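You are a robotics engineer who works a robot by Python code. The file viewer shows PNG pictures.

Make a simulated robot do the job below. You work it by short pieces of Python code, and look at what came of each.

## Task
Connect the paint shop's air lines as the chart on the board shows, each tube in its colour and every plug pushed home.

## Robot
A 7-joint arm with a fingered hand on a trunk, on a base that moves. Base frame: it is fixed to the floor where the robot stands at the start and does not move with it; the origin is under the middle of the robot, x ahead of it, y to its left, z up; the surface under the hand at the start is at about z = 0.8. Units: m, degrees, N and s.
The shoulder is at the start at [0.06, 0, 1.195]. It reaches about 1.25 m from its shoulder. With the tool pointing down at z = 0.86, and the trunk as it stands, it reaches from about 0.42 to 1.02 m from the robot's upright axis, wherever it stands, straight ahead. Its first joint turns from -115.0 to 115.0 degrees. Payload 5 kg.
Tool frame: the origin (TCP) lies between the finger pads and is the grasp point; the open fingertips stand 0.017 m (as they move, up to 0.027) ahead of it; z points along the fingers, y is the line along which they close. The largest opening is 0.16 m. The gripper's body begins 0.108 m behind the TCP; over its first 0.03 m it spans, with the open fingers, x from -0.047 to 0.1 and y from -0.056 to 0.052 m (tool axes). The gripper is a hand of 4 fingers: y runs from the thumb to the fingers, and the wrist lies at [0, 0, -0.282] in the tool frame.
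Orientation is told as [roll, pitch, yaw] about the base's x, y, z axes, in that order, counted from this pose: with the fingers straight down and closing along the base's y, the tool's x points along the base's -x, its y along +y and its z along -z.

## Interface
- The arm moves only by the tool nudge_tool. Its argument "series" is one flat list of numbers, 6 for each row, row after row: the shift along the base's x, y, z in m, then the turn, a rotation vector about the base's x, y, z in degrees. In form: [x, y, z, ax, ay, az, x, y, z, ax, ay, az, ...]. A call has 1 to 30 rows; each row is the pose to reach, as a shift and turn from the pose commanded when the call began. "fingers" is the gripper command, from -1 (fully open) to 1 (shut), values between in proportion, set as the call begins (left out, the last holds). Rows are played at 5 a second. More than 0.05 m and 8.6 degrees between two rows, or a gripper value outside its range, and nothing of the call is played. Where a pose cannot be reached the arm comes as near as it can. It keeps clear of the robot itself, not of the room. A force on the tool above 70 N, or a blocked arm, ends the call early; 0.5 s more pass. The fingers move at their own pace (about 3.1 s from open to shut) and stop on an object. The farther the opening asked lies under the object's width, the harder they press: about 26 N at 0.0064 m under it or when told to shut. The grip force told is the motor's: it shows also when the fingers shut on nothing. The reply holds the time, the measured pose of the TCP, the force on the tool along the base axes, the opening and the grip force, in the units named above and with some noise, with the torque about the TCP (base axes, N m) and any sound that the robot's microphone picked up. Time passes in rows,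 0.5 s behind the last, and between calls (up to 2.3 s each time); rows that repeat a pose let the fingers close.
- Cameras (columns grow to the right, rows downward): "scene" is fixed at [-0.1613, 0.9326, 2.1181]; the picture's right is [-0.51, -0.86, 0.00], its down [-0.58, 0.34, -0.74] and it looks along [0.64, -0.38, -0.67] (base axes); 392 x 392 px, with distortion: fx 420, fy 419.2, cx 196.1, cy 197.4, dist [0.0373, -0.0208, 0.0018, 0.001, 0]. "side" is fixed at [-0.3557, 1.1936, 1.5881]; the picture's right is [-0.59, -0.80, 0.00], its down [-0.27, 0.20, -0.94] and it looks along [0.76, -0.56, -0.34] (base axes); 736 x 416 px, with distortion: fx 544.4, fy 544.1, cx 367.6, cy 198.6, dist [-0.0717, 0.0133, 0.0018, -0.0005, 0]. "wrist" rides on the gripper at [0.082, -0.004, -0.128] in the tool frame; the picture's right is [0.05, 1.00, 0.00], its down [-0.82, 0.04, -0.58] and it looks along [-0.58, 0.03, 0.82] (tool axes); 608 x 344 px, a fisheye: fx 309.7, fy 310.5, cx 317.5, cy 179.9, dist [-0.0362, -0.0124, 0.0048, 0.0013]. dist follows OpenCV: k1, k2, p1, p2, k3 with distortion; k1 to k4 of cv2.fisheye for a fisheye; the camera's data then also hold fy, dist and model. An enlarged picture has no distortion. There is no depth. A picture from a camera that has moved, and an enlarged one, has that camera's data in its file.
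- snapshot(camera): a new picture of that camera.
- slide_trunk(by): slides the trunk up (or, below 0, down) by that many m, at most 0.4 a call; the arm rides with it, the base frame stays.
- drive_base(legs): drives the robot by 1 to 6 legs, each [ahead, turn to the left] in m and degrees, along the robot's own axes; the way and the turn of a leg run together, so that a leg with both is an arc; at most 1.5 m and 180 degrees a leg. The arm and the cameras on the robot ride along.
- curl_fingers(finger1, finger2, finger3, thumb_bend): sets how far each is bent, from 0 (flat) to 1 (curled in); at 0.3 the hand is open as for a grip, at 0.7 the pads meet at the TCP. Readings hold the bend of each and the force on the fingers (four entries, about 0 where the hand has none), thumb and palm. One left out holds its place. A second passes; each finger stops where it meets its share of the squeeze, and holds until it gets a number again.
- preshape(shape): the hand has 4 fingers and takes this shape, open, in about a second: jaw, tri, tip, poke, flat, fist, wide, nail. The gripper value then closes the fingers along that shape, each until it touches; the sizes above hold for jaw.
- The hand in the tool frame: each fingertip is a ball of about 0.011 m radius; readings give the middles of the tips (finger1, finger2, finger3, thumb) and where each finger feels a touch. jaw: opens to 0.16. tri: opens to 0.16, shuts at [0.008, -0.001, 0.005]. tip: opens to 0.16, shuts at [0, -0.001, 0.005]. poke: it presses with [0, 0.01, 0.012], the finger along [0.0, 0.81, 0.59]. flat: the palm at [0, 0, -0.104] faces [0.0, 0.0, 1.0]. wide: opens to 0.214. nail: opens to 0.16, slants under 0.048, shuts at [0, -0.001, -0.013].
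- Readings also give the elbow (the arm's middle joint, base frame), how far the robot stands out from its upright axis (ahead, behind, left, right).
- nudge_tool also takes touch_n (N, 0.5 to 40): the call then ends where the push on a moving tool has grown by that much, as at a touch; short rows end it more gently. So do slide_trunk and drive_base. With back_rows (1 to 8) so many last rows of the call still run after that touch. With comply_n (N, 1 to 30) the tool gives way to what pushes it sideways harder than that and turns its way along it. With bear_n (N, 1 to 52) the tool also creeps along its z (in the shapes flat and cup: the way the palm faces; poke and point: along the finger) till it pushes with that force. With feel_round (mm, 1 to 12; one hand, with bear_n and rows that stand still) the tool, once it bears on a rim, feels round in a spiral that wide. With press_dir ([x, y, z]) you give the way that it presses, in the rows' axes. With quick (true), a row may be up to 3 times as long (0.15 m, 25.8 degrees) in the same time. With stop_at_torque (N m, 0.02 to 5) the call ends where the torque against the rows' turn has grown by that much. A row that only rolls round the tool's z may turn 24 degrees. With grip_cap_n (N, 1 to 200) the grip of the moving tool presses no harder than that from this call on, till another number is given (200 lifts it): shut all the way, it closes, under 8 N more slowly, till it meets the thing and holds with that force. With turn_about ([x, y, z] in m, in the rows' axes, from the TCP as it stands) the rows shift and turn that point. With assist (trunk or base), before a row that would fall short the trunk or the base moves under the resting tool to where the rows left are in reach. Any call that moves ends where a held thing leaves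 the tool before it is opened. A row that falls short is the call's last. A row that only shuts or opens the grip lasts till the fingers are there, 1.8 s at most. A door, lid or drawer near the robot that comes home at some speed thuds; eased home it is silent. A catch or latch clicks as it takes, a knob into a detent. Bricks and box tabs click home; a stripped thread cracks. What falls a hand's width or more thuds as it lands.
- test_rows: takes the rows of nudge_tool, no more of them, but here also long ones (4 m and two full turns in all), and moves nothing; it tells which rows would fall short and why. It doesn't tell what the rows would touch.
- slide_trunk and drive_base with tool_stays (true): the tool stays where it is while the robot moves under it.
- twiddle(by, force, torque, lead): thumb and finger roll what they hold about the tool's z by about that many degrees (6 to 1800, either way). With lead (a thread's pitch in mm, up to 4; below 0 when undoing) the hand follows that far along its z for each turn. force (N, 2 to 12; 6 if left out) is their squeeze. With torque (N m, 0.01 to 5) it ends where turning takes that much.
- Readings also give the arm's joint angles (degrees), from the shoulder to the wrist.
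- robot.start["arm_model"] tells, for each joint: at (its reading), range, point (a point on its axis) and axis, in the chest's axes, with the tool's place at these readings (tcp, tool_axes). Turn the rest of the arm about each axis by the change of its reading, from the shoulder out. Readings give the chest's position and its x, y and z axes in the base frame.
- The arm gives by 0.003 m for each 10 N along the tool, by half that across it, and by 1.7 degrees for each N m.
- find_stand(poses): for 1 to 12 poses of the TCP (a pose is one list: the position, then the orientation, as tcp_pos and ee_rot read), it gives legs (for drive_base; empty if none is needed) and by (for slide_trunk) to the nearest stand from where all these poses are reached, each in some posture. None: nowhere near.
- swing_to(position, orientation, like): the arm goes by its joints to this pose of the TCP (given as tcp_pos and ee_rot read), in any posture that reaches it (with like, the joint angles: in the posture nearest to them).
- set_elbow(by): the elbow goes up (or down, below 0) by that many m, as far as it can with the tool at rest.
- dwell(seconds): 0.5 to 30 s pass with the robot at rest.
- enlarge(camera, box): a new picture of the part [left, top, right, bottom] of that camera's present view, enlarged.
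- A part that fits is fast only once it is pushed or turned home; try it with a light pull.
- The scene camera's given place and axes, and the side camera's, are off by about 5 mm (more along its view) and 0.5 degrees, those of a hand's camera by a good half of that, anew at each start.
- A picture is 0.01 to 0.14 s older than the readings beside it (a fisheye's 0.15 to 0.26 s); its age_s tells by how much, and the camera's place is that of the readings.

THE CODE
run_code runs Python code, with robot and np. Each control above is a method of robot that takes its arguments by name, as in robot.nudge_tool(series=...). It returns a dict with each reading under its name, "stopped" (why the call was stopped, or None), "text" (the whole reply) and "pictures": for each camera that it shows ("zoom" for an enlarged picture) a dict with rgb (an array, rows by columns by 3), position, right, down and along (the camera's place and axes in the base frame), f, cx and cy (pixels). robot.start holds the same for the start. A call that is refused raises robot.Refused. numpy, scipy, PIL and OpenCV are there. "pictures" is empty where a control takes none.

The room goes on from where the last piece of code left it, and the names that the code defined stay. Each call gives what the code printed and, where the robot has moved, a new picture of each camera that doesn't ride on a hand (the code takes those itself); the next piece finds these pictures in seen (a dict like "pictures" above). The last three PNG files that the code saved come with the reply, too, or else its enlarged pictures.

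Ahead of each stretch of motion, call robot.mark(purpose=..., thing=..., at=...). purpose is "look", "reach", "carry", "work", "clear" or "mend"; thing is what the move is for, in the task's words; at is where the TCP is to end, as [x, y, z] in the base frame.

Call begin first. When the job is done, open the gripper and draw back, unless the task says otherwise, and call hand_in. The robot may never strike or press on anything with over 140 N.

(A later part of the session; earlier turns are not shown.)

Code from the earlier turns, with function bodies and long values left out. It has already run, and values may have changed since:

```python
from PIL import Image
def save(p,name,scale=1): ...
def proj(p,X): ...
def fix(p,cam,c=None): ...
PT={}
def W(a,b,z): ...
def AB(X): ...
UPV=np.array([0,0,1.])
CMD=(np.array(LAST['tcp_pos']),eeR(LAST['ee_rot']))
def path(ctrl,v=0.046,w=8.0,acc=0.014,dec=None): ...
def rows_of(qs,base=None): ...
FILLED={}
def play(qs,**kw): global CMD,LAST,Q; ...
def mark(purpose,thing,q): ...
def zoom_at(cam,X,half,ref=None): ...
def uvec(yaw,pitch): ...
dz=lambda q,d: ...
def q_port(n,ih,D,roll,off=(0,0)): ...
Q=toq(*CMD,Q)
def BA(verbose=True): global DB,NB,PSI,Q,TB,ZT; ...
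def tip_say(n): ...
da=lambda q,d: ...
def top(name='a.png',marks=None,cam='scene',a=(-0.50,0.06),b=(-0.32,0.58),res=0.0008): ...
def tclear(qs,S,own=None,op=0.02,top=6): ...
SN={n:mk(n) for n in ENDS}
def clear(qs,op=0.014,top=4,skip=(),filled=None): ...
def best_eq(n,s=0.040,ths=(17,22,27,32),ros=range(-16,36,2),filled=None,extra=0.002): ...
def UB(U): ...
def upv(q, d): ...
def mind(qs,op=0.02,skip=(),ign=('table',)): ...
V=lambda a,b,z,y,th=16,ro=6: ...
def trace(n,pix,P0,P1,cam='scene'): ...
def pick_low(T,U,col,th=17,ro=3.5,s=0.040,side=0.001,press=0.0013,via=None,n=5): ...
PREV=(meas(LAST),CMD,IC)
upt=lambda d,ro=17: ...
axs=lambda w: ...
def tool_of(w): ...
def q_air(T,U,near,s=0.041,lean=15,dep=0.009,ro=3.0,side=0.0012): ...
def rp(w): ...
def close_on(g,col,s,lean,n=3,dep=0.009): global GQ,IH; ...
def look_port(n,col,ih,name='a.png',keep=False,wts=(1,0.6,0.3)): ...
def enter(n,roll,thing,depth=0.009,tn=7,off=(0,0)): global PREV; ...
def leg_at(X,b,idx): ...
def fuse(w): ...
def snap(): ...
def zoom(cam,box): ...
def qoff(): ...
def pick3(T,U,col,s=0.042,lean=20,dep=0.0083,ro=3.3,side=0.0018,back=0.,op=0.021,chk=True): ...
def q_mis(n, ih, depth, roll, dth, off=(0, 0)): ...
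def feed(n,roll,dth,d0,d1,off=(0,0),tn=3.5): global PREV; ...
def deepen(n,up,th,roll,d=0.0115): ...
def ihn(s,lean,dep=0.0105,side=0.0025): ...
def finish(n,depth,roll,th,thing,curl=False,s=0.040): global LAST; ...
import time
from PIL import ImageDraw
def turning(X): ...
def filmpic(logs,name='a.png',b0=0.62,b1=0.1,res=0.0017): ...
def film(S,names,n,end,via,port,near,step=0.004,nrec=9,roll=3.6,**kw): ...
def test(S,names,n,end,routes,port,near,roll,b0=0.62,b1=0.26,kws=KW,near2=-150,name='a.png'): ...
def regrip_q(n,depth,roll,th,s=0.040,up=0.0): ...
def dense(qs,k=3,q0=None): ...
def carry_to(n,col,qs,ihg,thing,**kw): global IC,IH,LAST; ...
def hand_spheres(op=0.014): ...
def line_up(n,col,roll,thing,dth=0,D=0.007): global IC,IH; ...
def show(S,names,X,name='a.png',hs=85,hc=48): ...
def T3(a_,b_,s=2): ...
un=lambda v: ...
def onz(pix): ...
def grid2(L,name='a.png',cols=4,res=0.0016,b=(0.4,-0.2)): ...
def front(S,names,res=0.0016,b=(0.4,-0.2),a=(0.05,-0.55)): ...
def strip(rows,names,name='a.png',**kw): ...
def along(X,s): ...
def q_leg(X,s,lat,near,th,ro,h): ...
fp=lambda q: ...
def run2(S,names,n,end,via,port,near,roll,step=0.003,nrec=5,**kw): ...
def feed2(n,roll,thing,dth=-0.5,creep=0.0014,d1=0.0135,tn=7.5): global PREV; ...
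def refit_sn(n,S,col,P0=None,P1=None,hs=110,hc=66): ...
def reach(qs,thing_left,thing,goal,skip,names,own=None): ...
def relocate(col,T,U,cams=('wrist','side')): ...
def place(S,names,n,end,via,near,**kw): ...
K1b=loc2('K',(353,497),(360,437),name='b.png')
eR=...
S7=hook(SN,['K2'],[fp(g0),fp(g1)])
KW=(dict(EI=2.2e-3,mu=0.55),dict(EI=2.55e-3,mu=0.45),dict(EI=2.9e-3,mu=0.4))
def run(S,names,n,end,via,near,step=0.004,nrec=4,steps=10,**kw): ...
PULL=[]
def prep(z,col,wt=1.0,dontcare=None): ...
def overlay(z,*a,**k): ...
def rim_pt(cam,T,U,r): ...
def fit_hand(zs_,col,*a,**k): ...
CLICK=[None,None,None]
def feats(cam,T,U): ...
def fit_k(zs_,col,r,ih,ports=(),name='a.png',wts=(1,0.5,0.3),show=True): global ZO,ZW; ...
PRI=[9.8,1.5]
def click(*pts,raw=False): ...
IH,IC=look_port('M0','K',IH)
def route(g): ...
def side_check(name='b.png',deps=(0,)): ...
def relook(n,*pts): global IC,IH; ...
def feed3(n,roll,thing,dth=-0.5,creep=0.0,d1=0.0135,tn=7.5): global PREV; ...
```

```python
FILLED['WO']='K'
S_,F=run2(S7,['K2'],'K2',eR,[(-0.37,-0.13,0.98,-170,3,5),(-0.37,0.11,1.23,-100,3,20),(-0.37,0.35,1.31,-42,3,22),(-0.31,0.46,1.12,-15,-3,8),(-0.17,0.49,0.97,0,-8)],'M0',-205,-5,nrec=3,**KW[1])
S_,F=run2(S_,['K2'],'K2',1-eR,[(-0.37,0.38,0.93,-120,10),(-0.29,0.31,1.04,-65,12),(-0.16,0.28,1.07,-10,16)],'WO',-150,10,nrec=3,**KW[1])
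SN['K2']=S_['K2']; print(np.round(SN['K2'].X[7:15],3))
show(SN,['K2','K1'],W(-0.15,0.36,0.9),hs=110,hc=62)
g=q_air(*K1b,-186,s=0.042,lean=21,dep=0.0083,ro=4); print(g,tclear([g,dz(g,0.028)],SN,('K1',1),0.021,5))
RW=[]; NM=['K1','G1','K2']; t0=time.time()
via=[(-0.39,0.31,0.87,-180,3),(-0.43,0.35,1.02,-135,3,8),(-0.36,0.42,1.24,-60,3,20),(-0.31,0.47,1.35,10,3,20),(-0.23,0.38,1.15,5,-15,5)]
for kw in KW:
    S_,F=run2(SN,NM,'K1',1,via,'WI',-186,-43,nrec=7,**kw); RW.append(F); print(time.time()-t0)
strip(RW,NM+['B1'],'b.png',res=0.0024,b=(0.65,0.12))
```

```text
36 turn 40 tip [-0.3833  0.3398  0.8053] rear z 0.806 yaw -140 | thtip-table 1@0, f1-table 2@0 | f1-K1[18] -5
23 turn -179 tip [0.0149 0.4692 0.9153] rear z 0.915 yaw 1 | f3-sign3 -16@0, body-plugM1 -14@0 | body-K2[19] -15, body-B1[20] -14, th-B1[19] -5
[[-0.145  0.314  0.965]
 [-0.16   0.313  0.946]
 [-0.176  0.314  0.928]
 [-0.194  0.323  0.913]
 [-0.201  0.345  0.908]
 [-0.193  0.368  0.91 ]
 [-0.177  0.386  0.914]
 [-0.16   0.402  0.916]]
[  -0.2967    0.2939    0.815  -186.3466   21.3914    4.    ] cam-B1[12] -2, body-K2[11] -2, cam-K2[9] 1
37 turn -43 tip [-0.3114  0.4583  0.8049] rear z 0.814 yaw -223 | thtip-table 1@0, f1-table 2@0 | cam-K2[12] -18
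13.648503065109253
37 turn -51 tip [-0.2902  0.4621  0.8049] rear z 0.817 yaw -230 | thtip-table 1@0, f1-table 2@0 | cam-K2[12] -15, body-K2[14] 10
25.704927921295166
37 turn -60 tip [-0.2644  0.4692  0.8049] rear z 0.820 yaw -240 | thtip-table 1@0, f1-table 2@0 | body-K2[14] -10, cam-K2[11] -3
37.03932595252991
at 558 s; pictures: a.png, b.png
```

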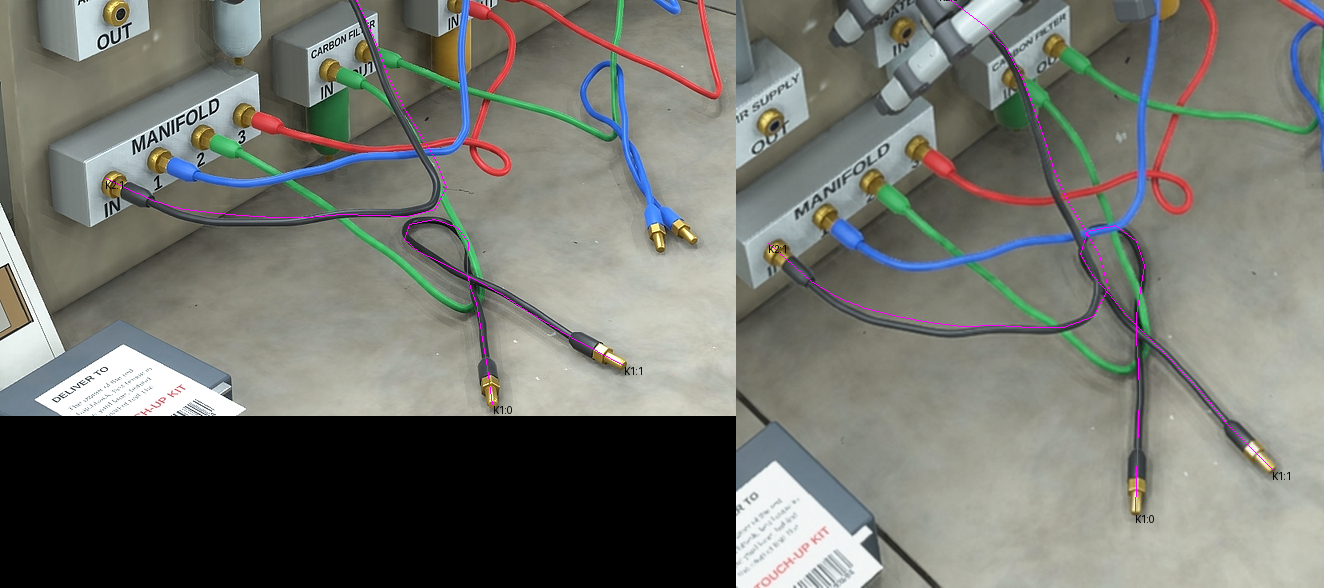

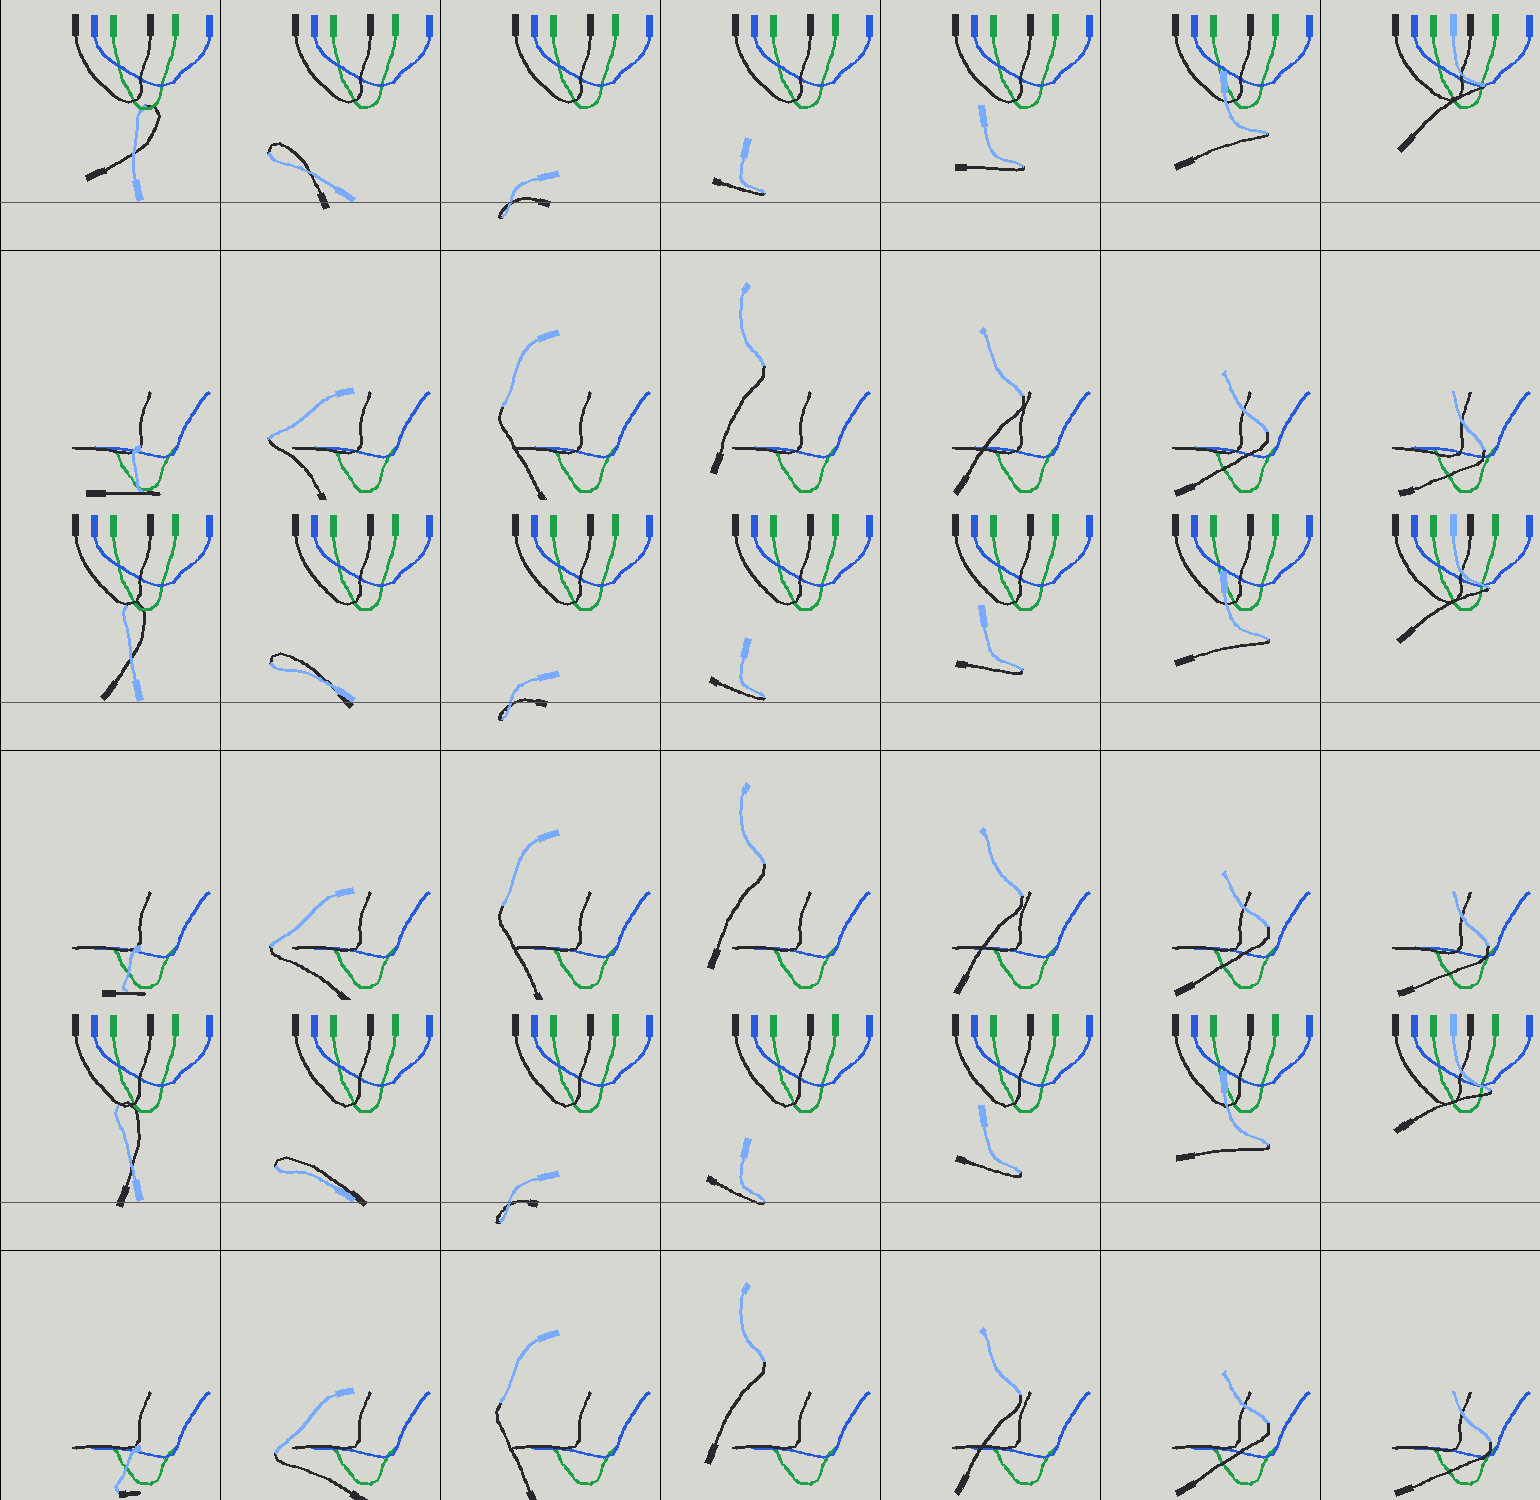

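```python
RW=[]; t0=time.time()
via=[(-0.385,0.31,0.87,-180,3),(-0.42,0.35,1.02,-135,3,8),(-0.37,0.43,1.23,-60,3,20),(-0.335,0.48,1.33,10,3,20),(-0.24,0.39,1.14,5,-15,5)]
for kw in KW[:2]:
    S_,F=run2(SN,NM,'K1',1,via,'WI',-186,-43,nrec=2,**kw); X=S_['K1'].X
    g=q_air(W(*X[0]),un(W(*X[0])-W(*X[1])),130,s=0.042,lean=20,dep=0.0083,ro=5); print(g,tclear(g,S_,('K1',0),0.021,4),clear(g,0.021,2))
    S2_,F2=run2(S_,['K1','K2'],'K1',0,[(-0.33,0.45,0.93,110),(-0.33,0.46,1.06,60),(-0.2,0.46,1.08,10)],'AS',130,3,nrec=6,**kw); RW.append([S_]+F2); print(PULL)
strip(RW,NM+['B1'],'b.png',res=0.0022,b=(0.6,0.15))
```

```text
37 turn -44 tip [-0.3077  0.4637  0.8049] rear z 0.814 yaw -224 | thtip-table 1@0, f1-table 2@0 | cam-K2[12] -19
[ -0.2791   0.4362   0.8209 135.8968   9.2172   5.    ] cam-K2[12] 3 thtip-table 8@0, f2tip-table 11@0
23 turn 180 tip [0.0149 0.3298 1.0516] rear z 1.051 yaw 0 | f3-plugM2 -11@0, body-tubeM3 -10@0 | wrist-K1[18] -26, wrist-K2[4] -20, cam-B1[14] -18
[array([0.2, 0.3, 0.3, 0.4, 0.5, 0.5, 0.5, 0.5, 0.5, 0.5, 0.5, 0.5, 1.7, 1.7])]
37 turn -53 tip [-0.2838  0.469   0.8049] rear z 0.817 yaw -233 | thtip-table 1@0, f1-table 2@0 | cam-K2[12] -14, body-K2[14] 8
[ -0.2599   0.4384   0.8231 127.3552   6.0509   5.    ] cam-K2[12] -1 thtip-table 10@0, f2tip-table 13@0
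22 turn 180 tip [0.0149 0.3298 1.0516] rear z 1.051 yaw -0 | f3-plugM2 -11@0, body-tubeM3 -10@0 | wrist-K1[18] -28, wrist-K2[4] -20, cam-B1[14] -18
[array([0.2, 0.3, 0.3, 0.4, 0.5, 0.5, 0.6, 0.6, 0.5, 0.5, 0.5, 0.5, 1.7, 1.7])]
at 558 s; pictures: b.png
```

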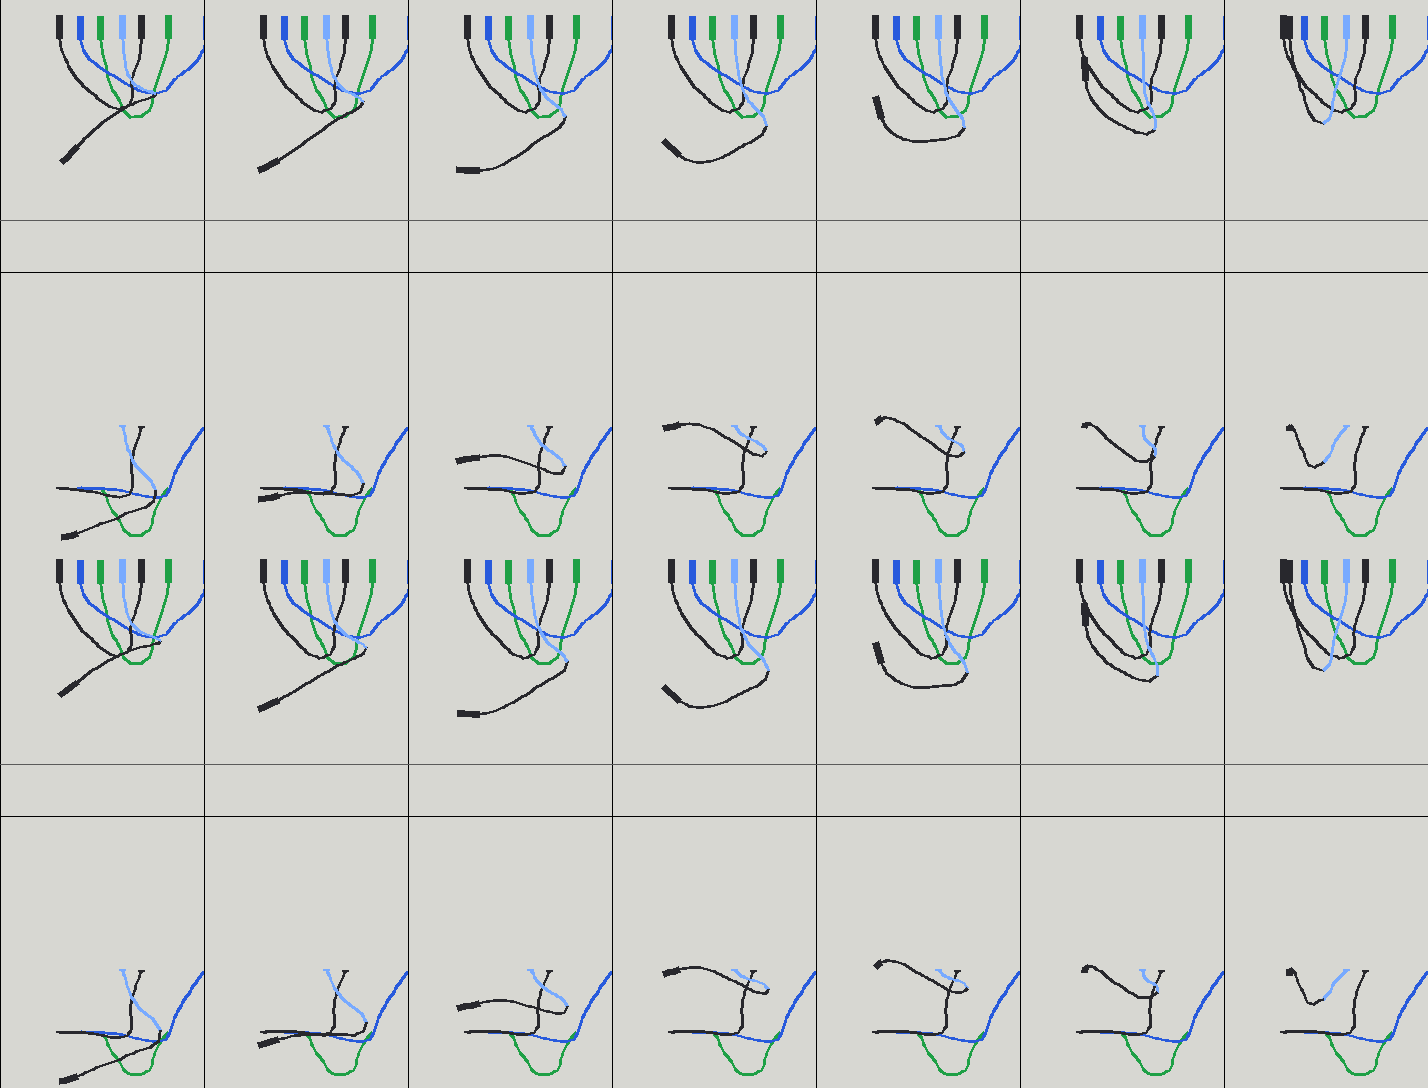

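```python
T,U=K1b; hov=dz(q_air(T,U,-186,s=0.042,lean=19,dep=0.0083,ro=4,side=0.0018),0.027)+[-0.008,0,0,0,0,0]
qs=path([Q,upv(Q,0.025),Q+[-0.09,0,0.06,-15,-4,-3],V(-0.31,0.29,1.08,-100,15,8),dz(hov,0.08)+[-0.05,0,0,10,-2,0],hov],v=0.0485,w=8.4,acc=0.012,dec=0.007)
if reach(qs,'black plug in the water trap outlet','last black tube',dz(hov,-0.027),('WO',),('B1','G1','K2','B2','R2')):
    T,U,H=relocate('K',T,U)
```

```text
28 f2tip-portWI 21@0, f3-blkAS 22@0, f2-portWI 22@0, thtip-blkWT 25@0 | cam-K2[9] 0
every row is in reach
fingertips at the last pose, as now be
t 560.2 stop: None | q [-0.0241  0.2869  1.054 ] [ 0.1 22.3 17.9] | F(a,b,z) [-0.6  0.1 -0.5] | op 0.0211 grip 0.1 | J [-27.5, 42.6, 9.3, 85.4, 7.5, 25.8, -75.9]
    mean force: [0.05, -0.39, -0.11]
    joints allow a turn about the tool's z of: [290.0, -140.0]
[0.1, 0.0, 0.0, 0.1, 0.0, 0.1]
t 566.5 stop: None | q [-0.3064  0.293   0.8431] [-185.8   19.3    3.9] | F(a,b,z) [ 0.2 -0.2  0.9] | op 0.0211 grip 0.2 | J [-66.8, 59.7, -34.9, 94.2, 42.6, 61.4, 91.7]
    joints allow a turn about the tool's z of: [90.0, -340.0]
K tip [-0.3384  0.2992  0.8068] yaw 174.9 pitch 0.7 score 537
at 566 s; pictures: scene, side, a.png
```

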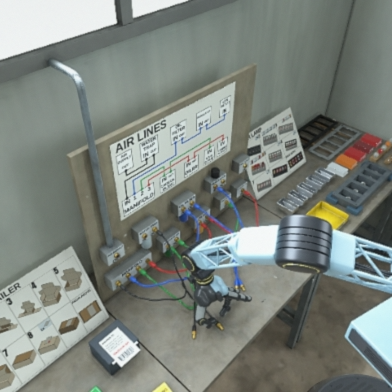

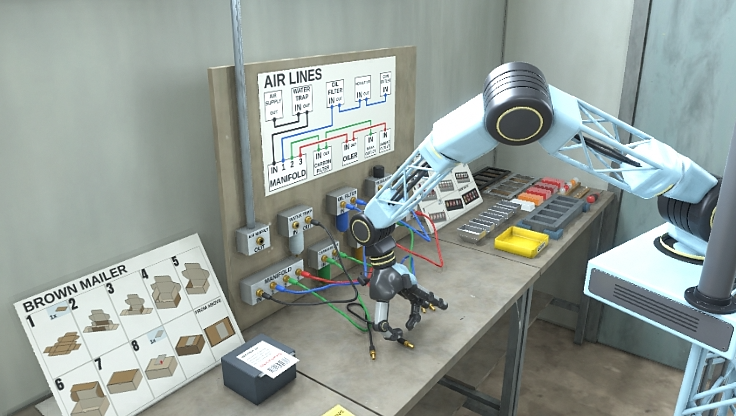

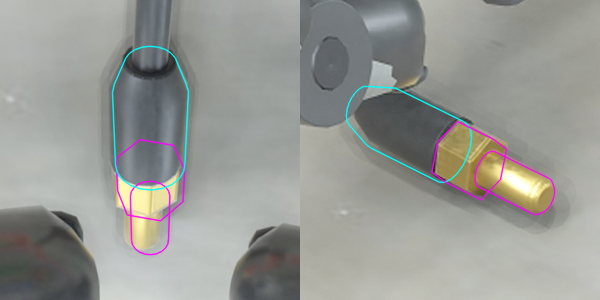

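```python
T=T+TB*0.0012; U=uvec(173.5,0.5)
ihg=ihn(0.041,14); pre=q_port('WI',ihg,0.012,-43); print(pre)
def route(g,v=0.058,w=10): return path([g,dz(g,0.02)+[-0.015,0,0,0,0,0],V(-0.385,0.31,0.87,-180,20,4),V(-0.42,0.35,1.02,-135,27,3),V(-0.37,0.43,1.23,-60,38,3),V(-0.33,0.475,1.33,10,38,3),V(-0.24,0.39,1.14,5,22,-15),da(dz(pre,0.01),-0.05)+[0,0,0,0,0,4],pre],v=v,w=w,acc=0.02,dec=0.012)
g=q_air(T,U,-186,s=0.042,lean=21,dep=0.0083,ro=4.3,side=0.0018); qs=route(g)
print(len(qs),clear(dense(qs[1:],q0=qs[0]),0.006,5),'|',tclear(dense(qs[1:],q0=qs[0]),{k:SN[k] for k in('K2','B1','B2')},None,0.006,4))
t=robot.test_rows(series=rows_of(route(g,0.08,14)+[q_port('WI',ihg,-0.011,-43),regrip_q('WI',0.0175,-45,26)]))['text']; print(t[:200])
if t.startswith('every'): r=pick3(T,U,'K',s=0.042,lean=21,dep=0.0083,ro=4.3)
```

```text
[ -0.053    0.3429   1.0556  -0.      14.     -43.    ]
30 f1-table -2@0, thtip-table 18@0, f2tip-table 20@0, f3-table 20@0, th-table 21@0 | cam-K2[10] 0
every row is in reach
fingertips at the last pose, as now bent (base frame): [[0.708, 0.638, 0.953], [0.754, 0.582, 1.034], [0.754, 0.671, 0.972], [0.761, 0.553, 1.066]]
grasp [  -0.296     0.2942    0.8148 -186.5      21.5       4.3   ] thtip-table 2@6, f1-table 2@6, f2tip-table 5@6, th-table 5@6
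t 568.3 stop: None | q [-0.2966  0.2954  0.8157] [-186.1   21.4    4.3] | F(a,b,z) [-0.2 -0.   0. ] | op 0.0211 grip 0.0 | J [-64.7, 63.3, -33.6, 90.2, 42.8, 63.2, 92.5]
    joints allow a turn about the tool's z of: [90.0, -340.0]
[0.0, 0.0, 0.0, 0.1, 0.1, 0.0]
t 570.2 stop: None | q [-0.2963  0.2951  0.8159] [-186.1   21.4    4.4] | F(a,b,z) [ 0.6 -0.7  1.3] | op 0.0042 grip 11.9 | J [-64.8, 63.3, -33.7, 90.2, 42.7, 63.3, 92.6]
    mean force: [0.03, 0.1, 0.37]
    touch: [[0.0342, 0.1149, 0.0012], [-0.0006, 0.005, -0.0027], -, [-0.002, -0.0086, -0.0037]]
    joints allow a turn about the tool's z of: [90.0, -340.0]
[1.7, 8.4, 0.0, 0.0, 8.5, 0.1] [0.0007, 0.0126, -0.0109] [0.0, -0.0168, -0.0126]
in hand: s 49.7 depth 10.4 side 2.4 | lean 25.9 skew 0.9 | score 36
marks in c.png [[316.0, 158.0], [296.0, 443.0], [287.0, 576.0]]
at 570 s; pictures: scene, side, c.png, a.png
```

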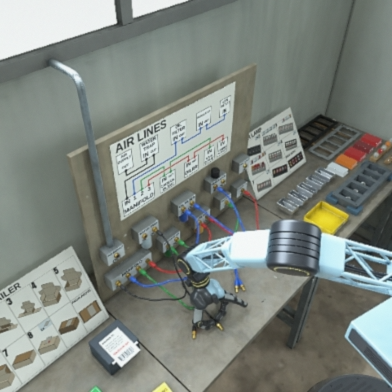

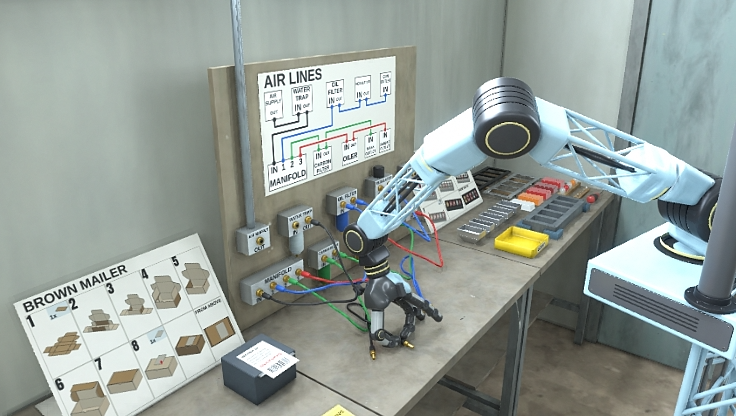

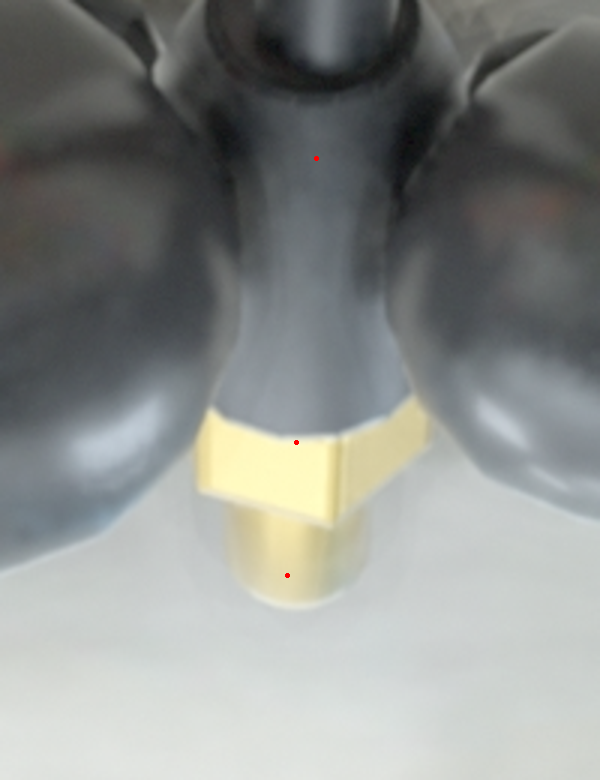

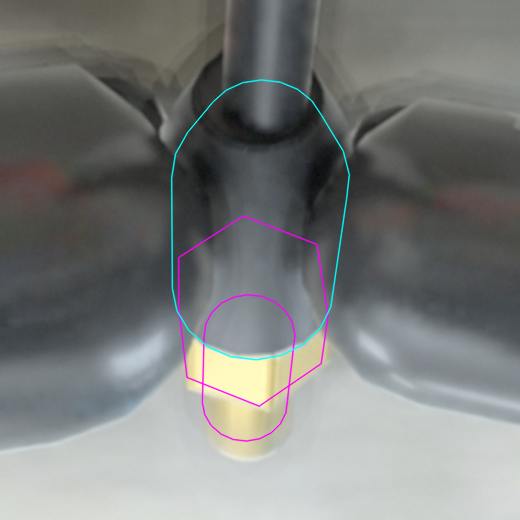

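```python
import inspect
qs=route(Q.copy(),0.061,10.6); print(len(qs)); print(np.array(qs))
```

```text
29
[[  -0.3037    0.2946    0.8234 -186.2893   21.4601    4.2908]
 [  -0.327     0.2986    0.8425 -184.2129   21.2489    4.2116]
 [  -0.3629    0.3089    0.8745 -177.222    21.3159    3.993 ]
 [  -0.3871    0.3205    0.912  -166.9029   22.3225    3.7301]
 [  -0.3988    0.3307    0.9468 -156.6032   23.71      3.5178]
 [  -0.4044    0.3407    0.9798 -146.3169   25.2164    3.3503]
 [  -0.4062    0.3507    1.0117 -136.0371   26.7592    3.2234]
 [  -0.4051    0.3609    1.0426 -125.7598   28.3009    3.1343]
 [  -0.4021    0.3714    1.0726 -115.4813   29.8114    3.0761]
 [  -0.3976    0.3818    1.1016 -105.1982   31.2595    3.0393]
 [  -0.3923    0.3922    1.1295  -94.9084   32.6194    3.0174]
 [  -0.3864    0.4023    1.1561  -84.6106   33.8666    3.0058]
 [  -0.3801    0.4121    1.1813  -74.3044   34.9756    3.0011]
 [  -0.3736    0.4214    1.2048  -63.9903   35.917     3.    ]
 [  -0.3672    0.4302    1.2265  -53.6704   36.6576    2.997 ]
 [  -0.3608    0.4382    1.246   -43.3489   37.1733    2.9555]
 [  -0.3539    0.4453    1.2629  -33.0325   37.4327    2.8091]
 [  -0.346     0.4511    1.2763  -22.7346   37.367     2.4569]
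 [  -0.3362    0.4546    1.2844  -12.4913   36.8206    1.7032]
 [  -0.3216    0.4533    1.2816   -2.4783   35.3278   -0.0062]
 [  -0.2935    0.4381    1.248     5.0213   31.422    -4.5934]
 [  -0.2621    0.417     1.2028    6.0522   27.1906  -10.359 ]
 [  -0.2273    0.3959    1.1599    4.8598   23.2983  -16.8078]
 [  -0.1861    0.376     1.1221    3.1878   19.7367  -24.2173]
 [  -0.1439    0.3601    1.0932    1.7179   16.9566  -31.3042]
 [  -0.1076    0.3499    1.0741    0.7216   15.2036  -36.7633]
 [  -0.0794    0.3448    1.0628    0.1951   14.3184  -40.3823]
 [  -0.0609    0.3431    1.0574    0.0202   14.0325  -42.3126]
 [  -0.053     0.3429    1.0556   -0.       14.      -43.    ]]
at 570 s; pictures: none, as the robot has not moved
```

```python
r=carry_to('WI','K',qs,ihg,'last black tube to the water trap inlet',quick=True,fingers=1.0)
```

```text
t 577.2 stop: None | q [-0.0534  0.3451  1.0573] [  0.2  13.9 -43.2] | F(a,b,z) [-0.4  0.6 -0.9] | op 0.0021 grip 12.1 | J [-56.9, 63.9, -11.1, 48.8, -33.6, 82.4, -52.0]
    touch: [-, [-0.0004, 0.0046, -0.0018], -, [-0.001, -0.0079, -0.0013]]
    joints allow a turn about the tool's z of: [250.0, -130.0]
[0.0, 11.6, 0.1, 0.0, 11.4, 0.0]
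reg ['WI'] mm [ 0.7 -0.5  0.1] deg [ 0.01  0.02 -0.  ] res 0.0
in hand: s 43.7 depth 10.2 side 3.1 | lean 17.8 skew -0.3 | score 72
marks in c.png [[308.0, 110.0], [300.0, 442.0], [295.0, 621.0]]
tip from port (a,b,z) mm [-10.2  -0.5  -2.6] yaw -2.3 pitch -3.2 | tool seen - cmd mm [-0.2  1.5 -0.8]
at 577 s; pictures: scene, side, c.png, a.png
```

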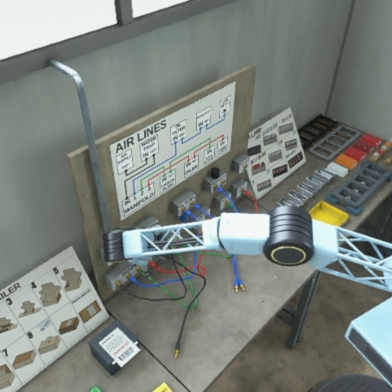

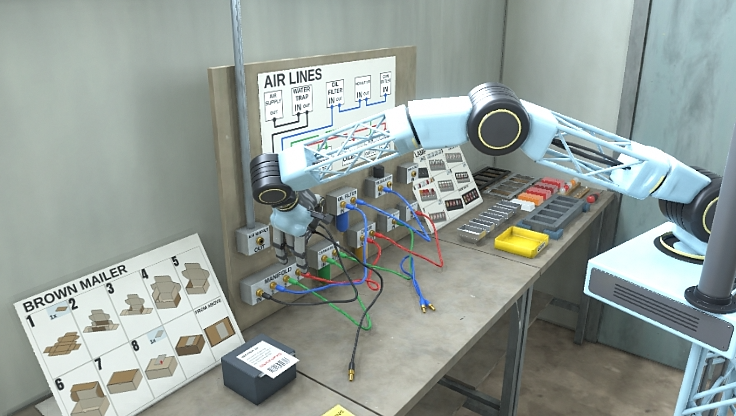

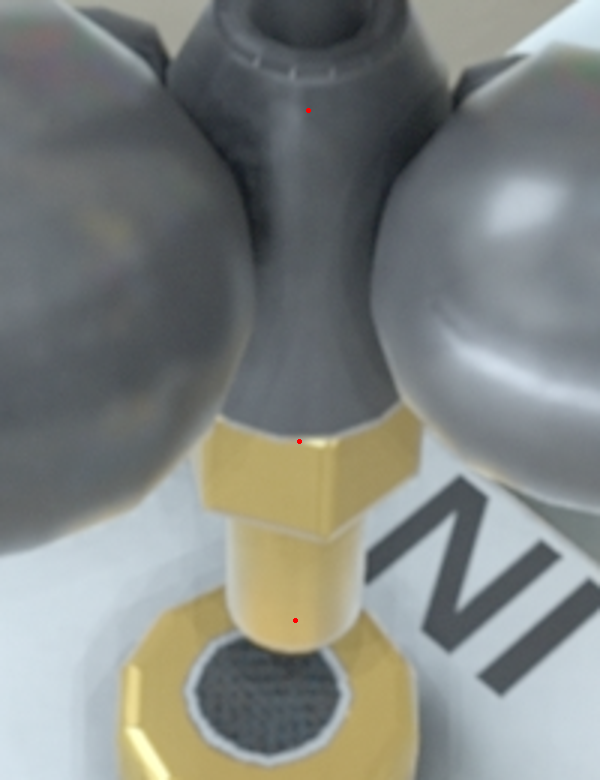

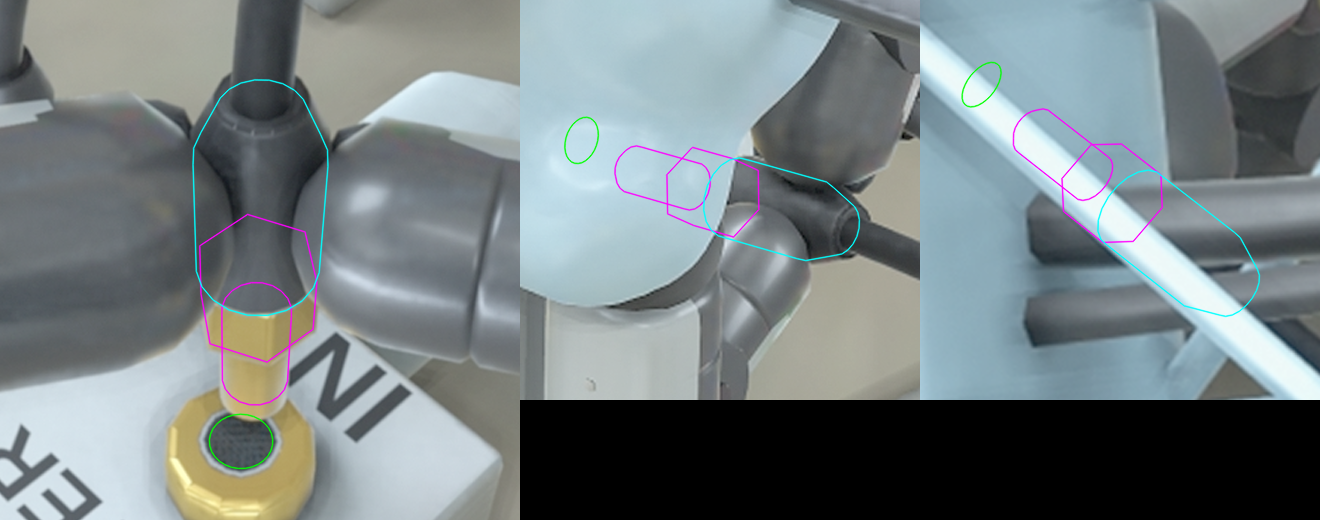

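```python
relook('WI',(301,85),(298,441),(295,654))
```

```text
reg ['WI'] mm [ 0.7 -0.5  0.1] deg [ 0.01  0.02 -0.  ] res 0.0
in hand: s 42.4 depth 10.7 side 3.4 | lean 13.7 skew -0.8 | score 64
marks in c.png [[305.0, 79.0], [300.0, 441.0], [297.0, 649.0]]
tip from port (a,b,z) mm [-10.7   1.4  -0.7] yaw 0.9 pitch -0.5 | tool seen - cmd mm [-0.2  1.5 -0.8]
centre 423 302 2 mm along the ray -> 416 310
at 577 s; pictures: c.png, a.png, b.png
```

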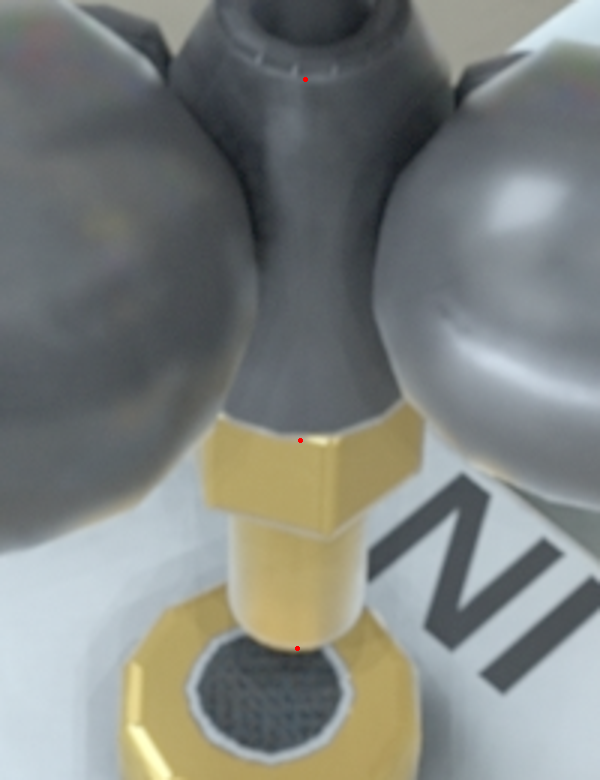

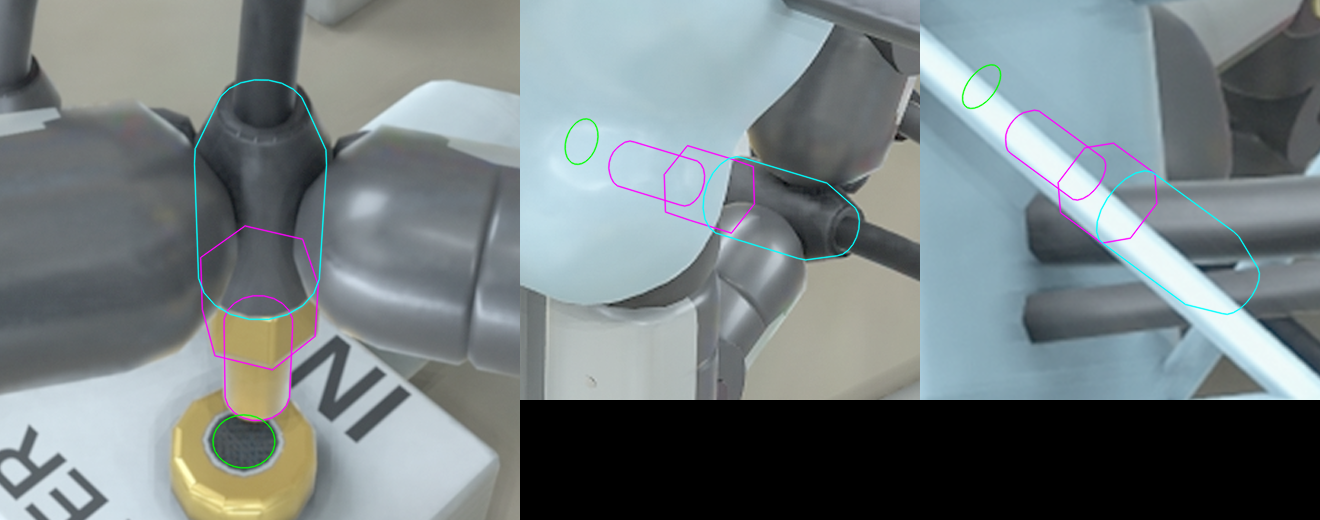

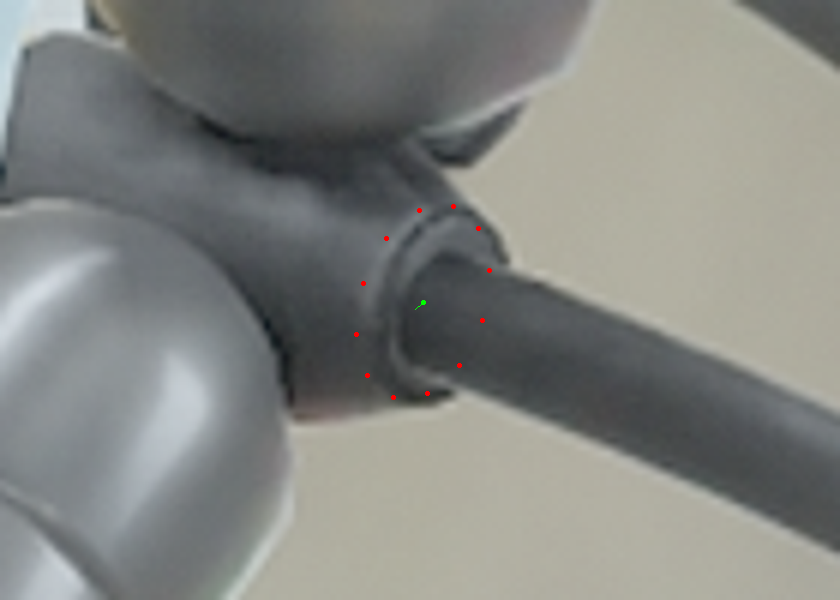

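```python
for ro in (-38,-41,-43,-45,-47):
    print(ro,clear([q_mis('WI',IC,d,ro,-0.5) for d in (-0.006,0.004,0.0115)],0.006,4,('WI',)))
best_eq('WI',ros=range(-54,-30,1))
```

```text
-38 f3-portAS 1@2, f3-blkAS 2@2, f3-pipe 23@2, body-pipe 25@2
-41 f3-portAS 2@2, f3-blkAS 3@2, f3-pipe 24@2, body-pipe 25@2
-43 f3-portAS 4@2, f3-blkAS 4@2, f3-pipe 24@2, body-pipe 25@2
-45 f3-portAS 3@2, f3-blkAS 5@2, f3-man 22@2, body-blkAS 25@2
-47 f3-portAS 4@2, f3-blkAS 6@2, f3-man 19@2, body-blkAS 22@2
WI th 17 best roll -53 f3-blkAS 4@0, f3-man 5@0, f3-portAS 7@0 | ok [-54, -53, -52, -51, -50]
WI th 22 best roll -53 f3-blkAS 7@0, f3-man 7@0, f3-portAS 12@0 | ok [-54, -53, -52, -51, -50, -49, -48, -47, -46, -45, -44, -43, -42, -41, -40, -39]
WI th 27 best roll -52 f3-blkAS 9@0, f3-man 10@0, f3-portAS 17@0 | ok [-54, -53, -52, -51, -50, -49, -48, -47, -46, -45, -44, -43, -42, -41, -40]
WI th 32 best roll -51 f3-blkAS 13@0, f3-man 13@0, f1-plugM2 19@0 | ok [-54, -53, -52, -51, -50, -49, -48, -47, -46, -45, -44, -43, -42, -41, -40, -39]
at 577 s; pictures: none, as the robot has not moved
```

```python
r=feed3('WI',-44,'last black tube into the water trap inlet',dth=-0.5,creep=0.0003)
```

```text
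13 f3-portAS 2@12, f3-blkAS 3@12, f3-pipe 23@12
t 580.9 stop: stopped in row 13: the force on the tool changed by as much as was asked; the commanded pose now lies on the row's line, as far along as the tool got | q [-0.0313  0.3427  1.0568] [ -0.8  14.  -43.9] | F(a,b,z) [-1.5 -0.4  1.7] | op 0.0019 grip 26.0 | J [-55.4, 68.5, -11.3, 39.5, -33.4, 86.8, -54.7]
    touch: [-, [0.0001, 0.0063, -0.0002], -, [-0.0015, -0.0086, -0.0011]]
    joints allow a turn about the tool's z of: [240.0, -120.0]
    stopped in row 13: the force on the tool changed by as much as was asked; the commanded pose now lies on the row's line, as far along as the tool got
[0.0, 22.2, 0.1, 0.0, 23.3, 0.1]
   tip by readings mm [10.7 -0.9  0.6] yaw -0.1 pitch -0.4
at 581 s; pictures: scene, side, b.png
```

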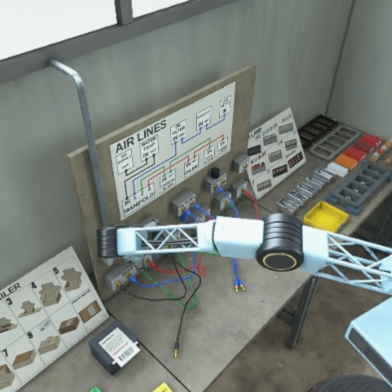

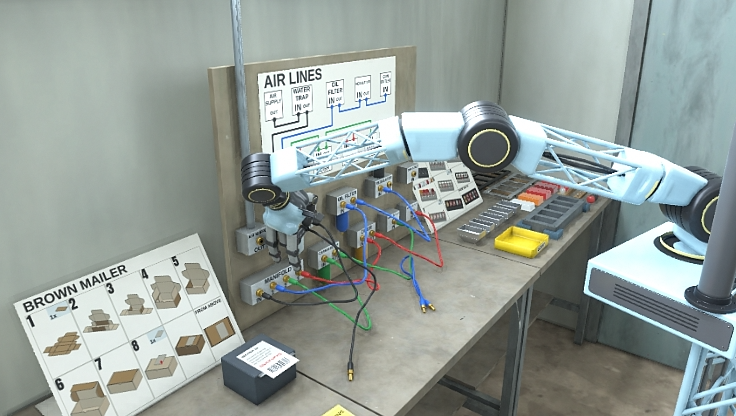

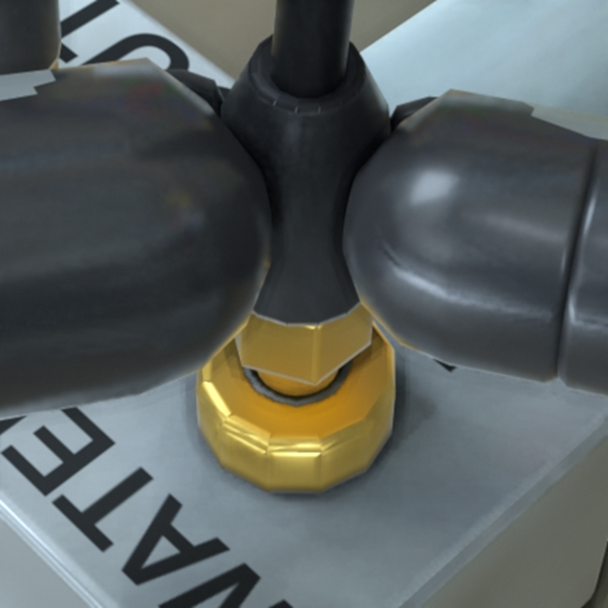

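```python
P_=AB(PT['WI']); of=UB(CMD[1]@(IC[0]-IH[0]))
for roll,th in ((-44,24),(-45,26),(-46,28),(-45,30)):
    ro=np.radians(roll); gq=np.array([0.010-0.04,P_[1]+0.002*np.cos(ro)-0.8*of[1],P_[2]+0.002*np.sin(ro)+0.0003-0.8*of[2],0,th,roll]); home=da(gq,0.0055)
    print(roll,th,clear(path([Q,gq],v=0.005,w=3,acc=0.004),0.02,3,skip=('WI',)),'|',clear(da(home,0.003),0.012,3,skip=('WI',)))
    print(robot.test_rows(series=rows_of(path([Q,gq],v=0.005,w=3,acc=0.004)+[home]))['text'][:80])
```

```text
-44 24 f3-portAS 6@0, f3-blkAS 6@0, thtip-plugWO 15@4 | f3-blkAS 6@0, f3-portAS 11@0, thtip-plugWO 16@0
every row is in reach
fingertips at the last pose, as now bent (base frame): [[0
-45 26 f3-portAS 6@0, f3-blkAS 6@0, thtip-plugWO 16@5 | f3-blkAS 7@0, f3-portAS 13@0, thtip-plugWO 17@0
every row is in reach
fingertips at the last pose, as now bent (base frame): [[0
-46 28 f3-portAS 6@0, f3-blkAS 6@0, thtip-plugWO 16@6 | f3-blkAS 9@0, f3-portAS 15@0, thtip-plugWO 17@0
every row is in reach
fingertips at the last pose, as now bent (base frame): [[0
-45 30 f3-portAS 6@0, f3-blkAS 6@0, thtip-plugWO 16@6 | f3-blkAS 10@0, thtip-plugWO 17@0, f3-portAS 17@0
every row is in reach
fingertips at the last pose, as now bent (base frame): [[0
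at 581 s; pictures: scene, side
```

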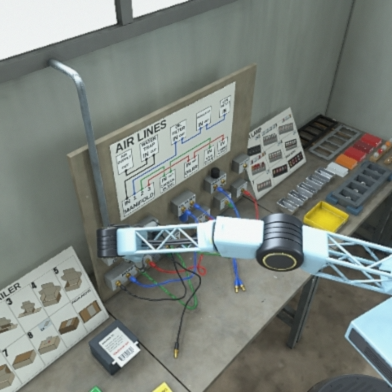

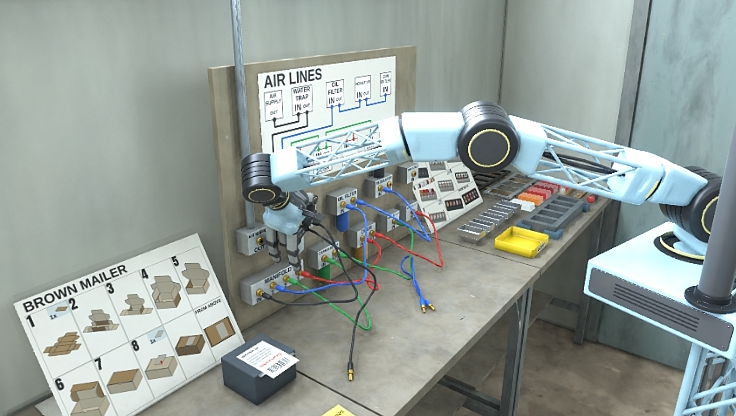

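```python
r=finish('WI',0.010,-44,25,'last black tube home in the water trap inlet')
```

```text
offset [-0.1  1.6 -0.9]
f3-blkAS 14@0, thtip-plugWO 15@0, f3-portAS 19@0 | home f3-blkAS 7@0, f3-portAS 13@0, thtip-plugWO 16@0
t 583.7 stop: None | q [-0.0285  0.3343  1.0492] [ -0.6  25.3 -43.9] | F(a,b,z) [-0.9 -1.  -0.5] | op 0.0203 grip 0.1 | J [-59.2, 60.9, -14.5, 58.7, -39.8, 68.8, -46.7]
    joints allow a turn about the tool's z of: [250.0, -130.0]
t 585.3 stop: None | q [-0.0287  0.333   1.0481] [ -0.3  25.  -43.7] | F(a,b,z) [ 0.7 -0.4  0. ] | op 0.0083 grip 25.6 | J [-59.1, 61.0, -14.4, 58.6, -39.7, 68.9, -46.8]
    mean force: [0.22, 0.44, 0.04]
    touch: [-, [-0.0005, 0.006, -0.0131], -, [0.0003, -0.0069, -0.0152]]
    joints allow a turn about the tool's z of: [250.0, -130.0]
[0.1, 21.9, 0.0, 0.0, 21.0, 0.0] [0.0001, 0.0128, -0.0117] [0.0006, -0.0177, -0.0142]
t 587.1 stop: None | q [-0.0211  0.3347  1.0489] [ -0.7  25.4 -43.9] | F(a,b,z) [-22.3  -2.6   0.4] | op 0.0088 grip 26.4 | J [-58.5, 62.0, -14.3, 56.5, -39.6, 69.3, -47.7]
    touch: [-, [0.0, 0.0062, -0.0144], -, [-0.0004, -0.0062, -0.0143]]
    joints allow a turn about the tool's z of: [250.0, -130.0]
    heard: snap
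[0.1, 23.3, 0.0, 0.0, 25.2, 0.0]
t 588.1 stop: None | q [-0.0218  0.3335  1.0481] [ -0.7  25.4 -43.9] | F(a,b,z) [8.5 1.1 0.3] | op 0.0075 grip 26.3 | J [-58.8, 61.4, -14.4, 57.6, -39.7, 69.0, -47.2]
    touch: [-, [-0.0002, 0.0063, -0.0123], -, [0.0002, -0.0078, -0.0147]]
    joints allow a turn about the tool's z of: [250.0, -130.0]
SNAPPED
at 588 s; pictures: scene, side, b.png
```

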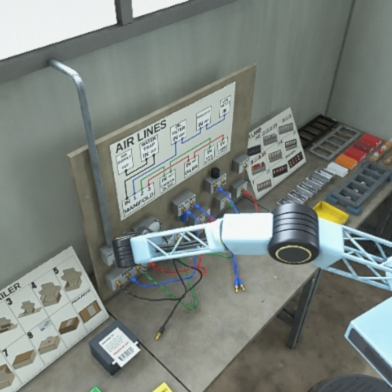

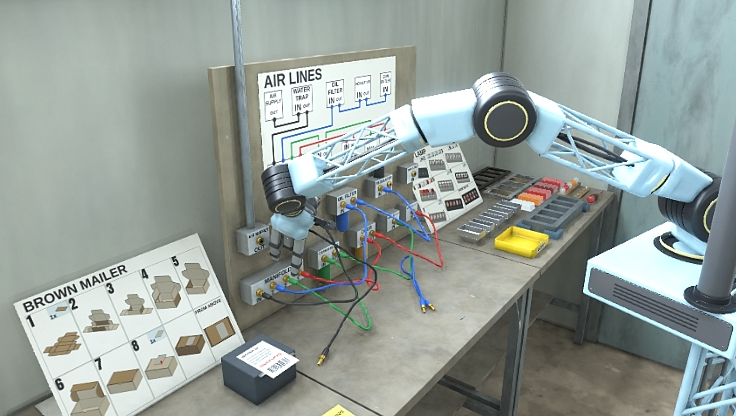

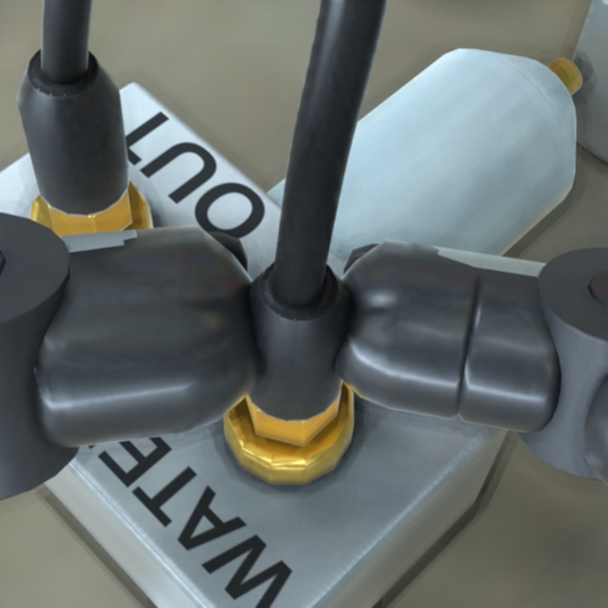

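```python
FILLED['WI']='K' if not isinstance(FILLED.get('WO'),(tuple,list)) else FILLED['WO']
print(FILLED)
top('t0.png')
zs=zoom_at('side',W(-0.25,0.44,0.83),130); save(zs,'b.png',1)
```

```text
{'M2': 'G', 'OI': 'R', 'CI': 'G', 'M3': 'R', 'MA': 'G', 'CO': 'G', 'OO': 'R', 'SA': 'R', 'M1': 'B', 'FI': 'B', 'FO': 'B', 'RI': 'B', 'M0': 'K', 'WO': 'K', 'WI': 'K'}
at 588 s; pictures: t0.png, b.png
```

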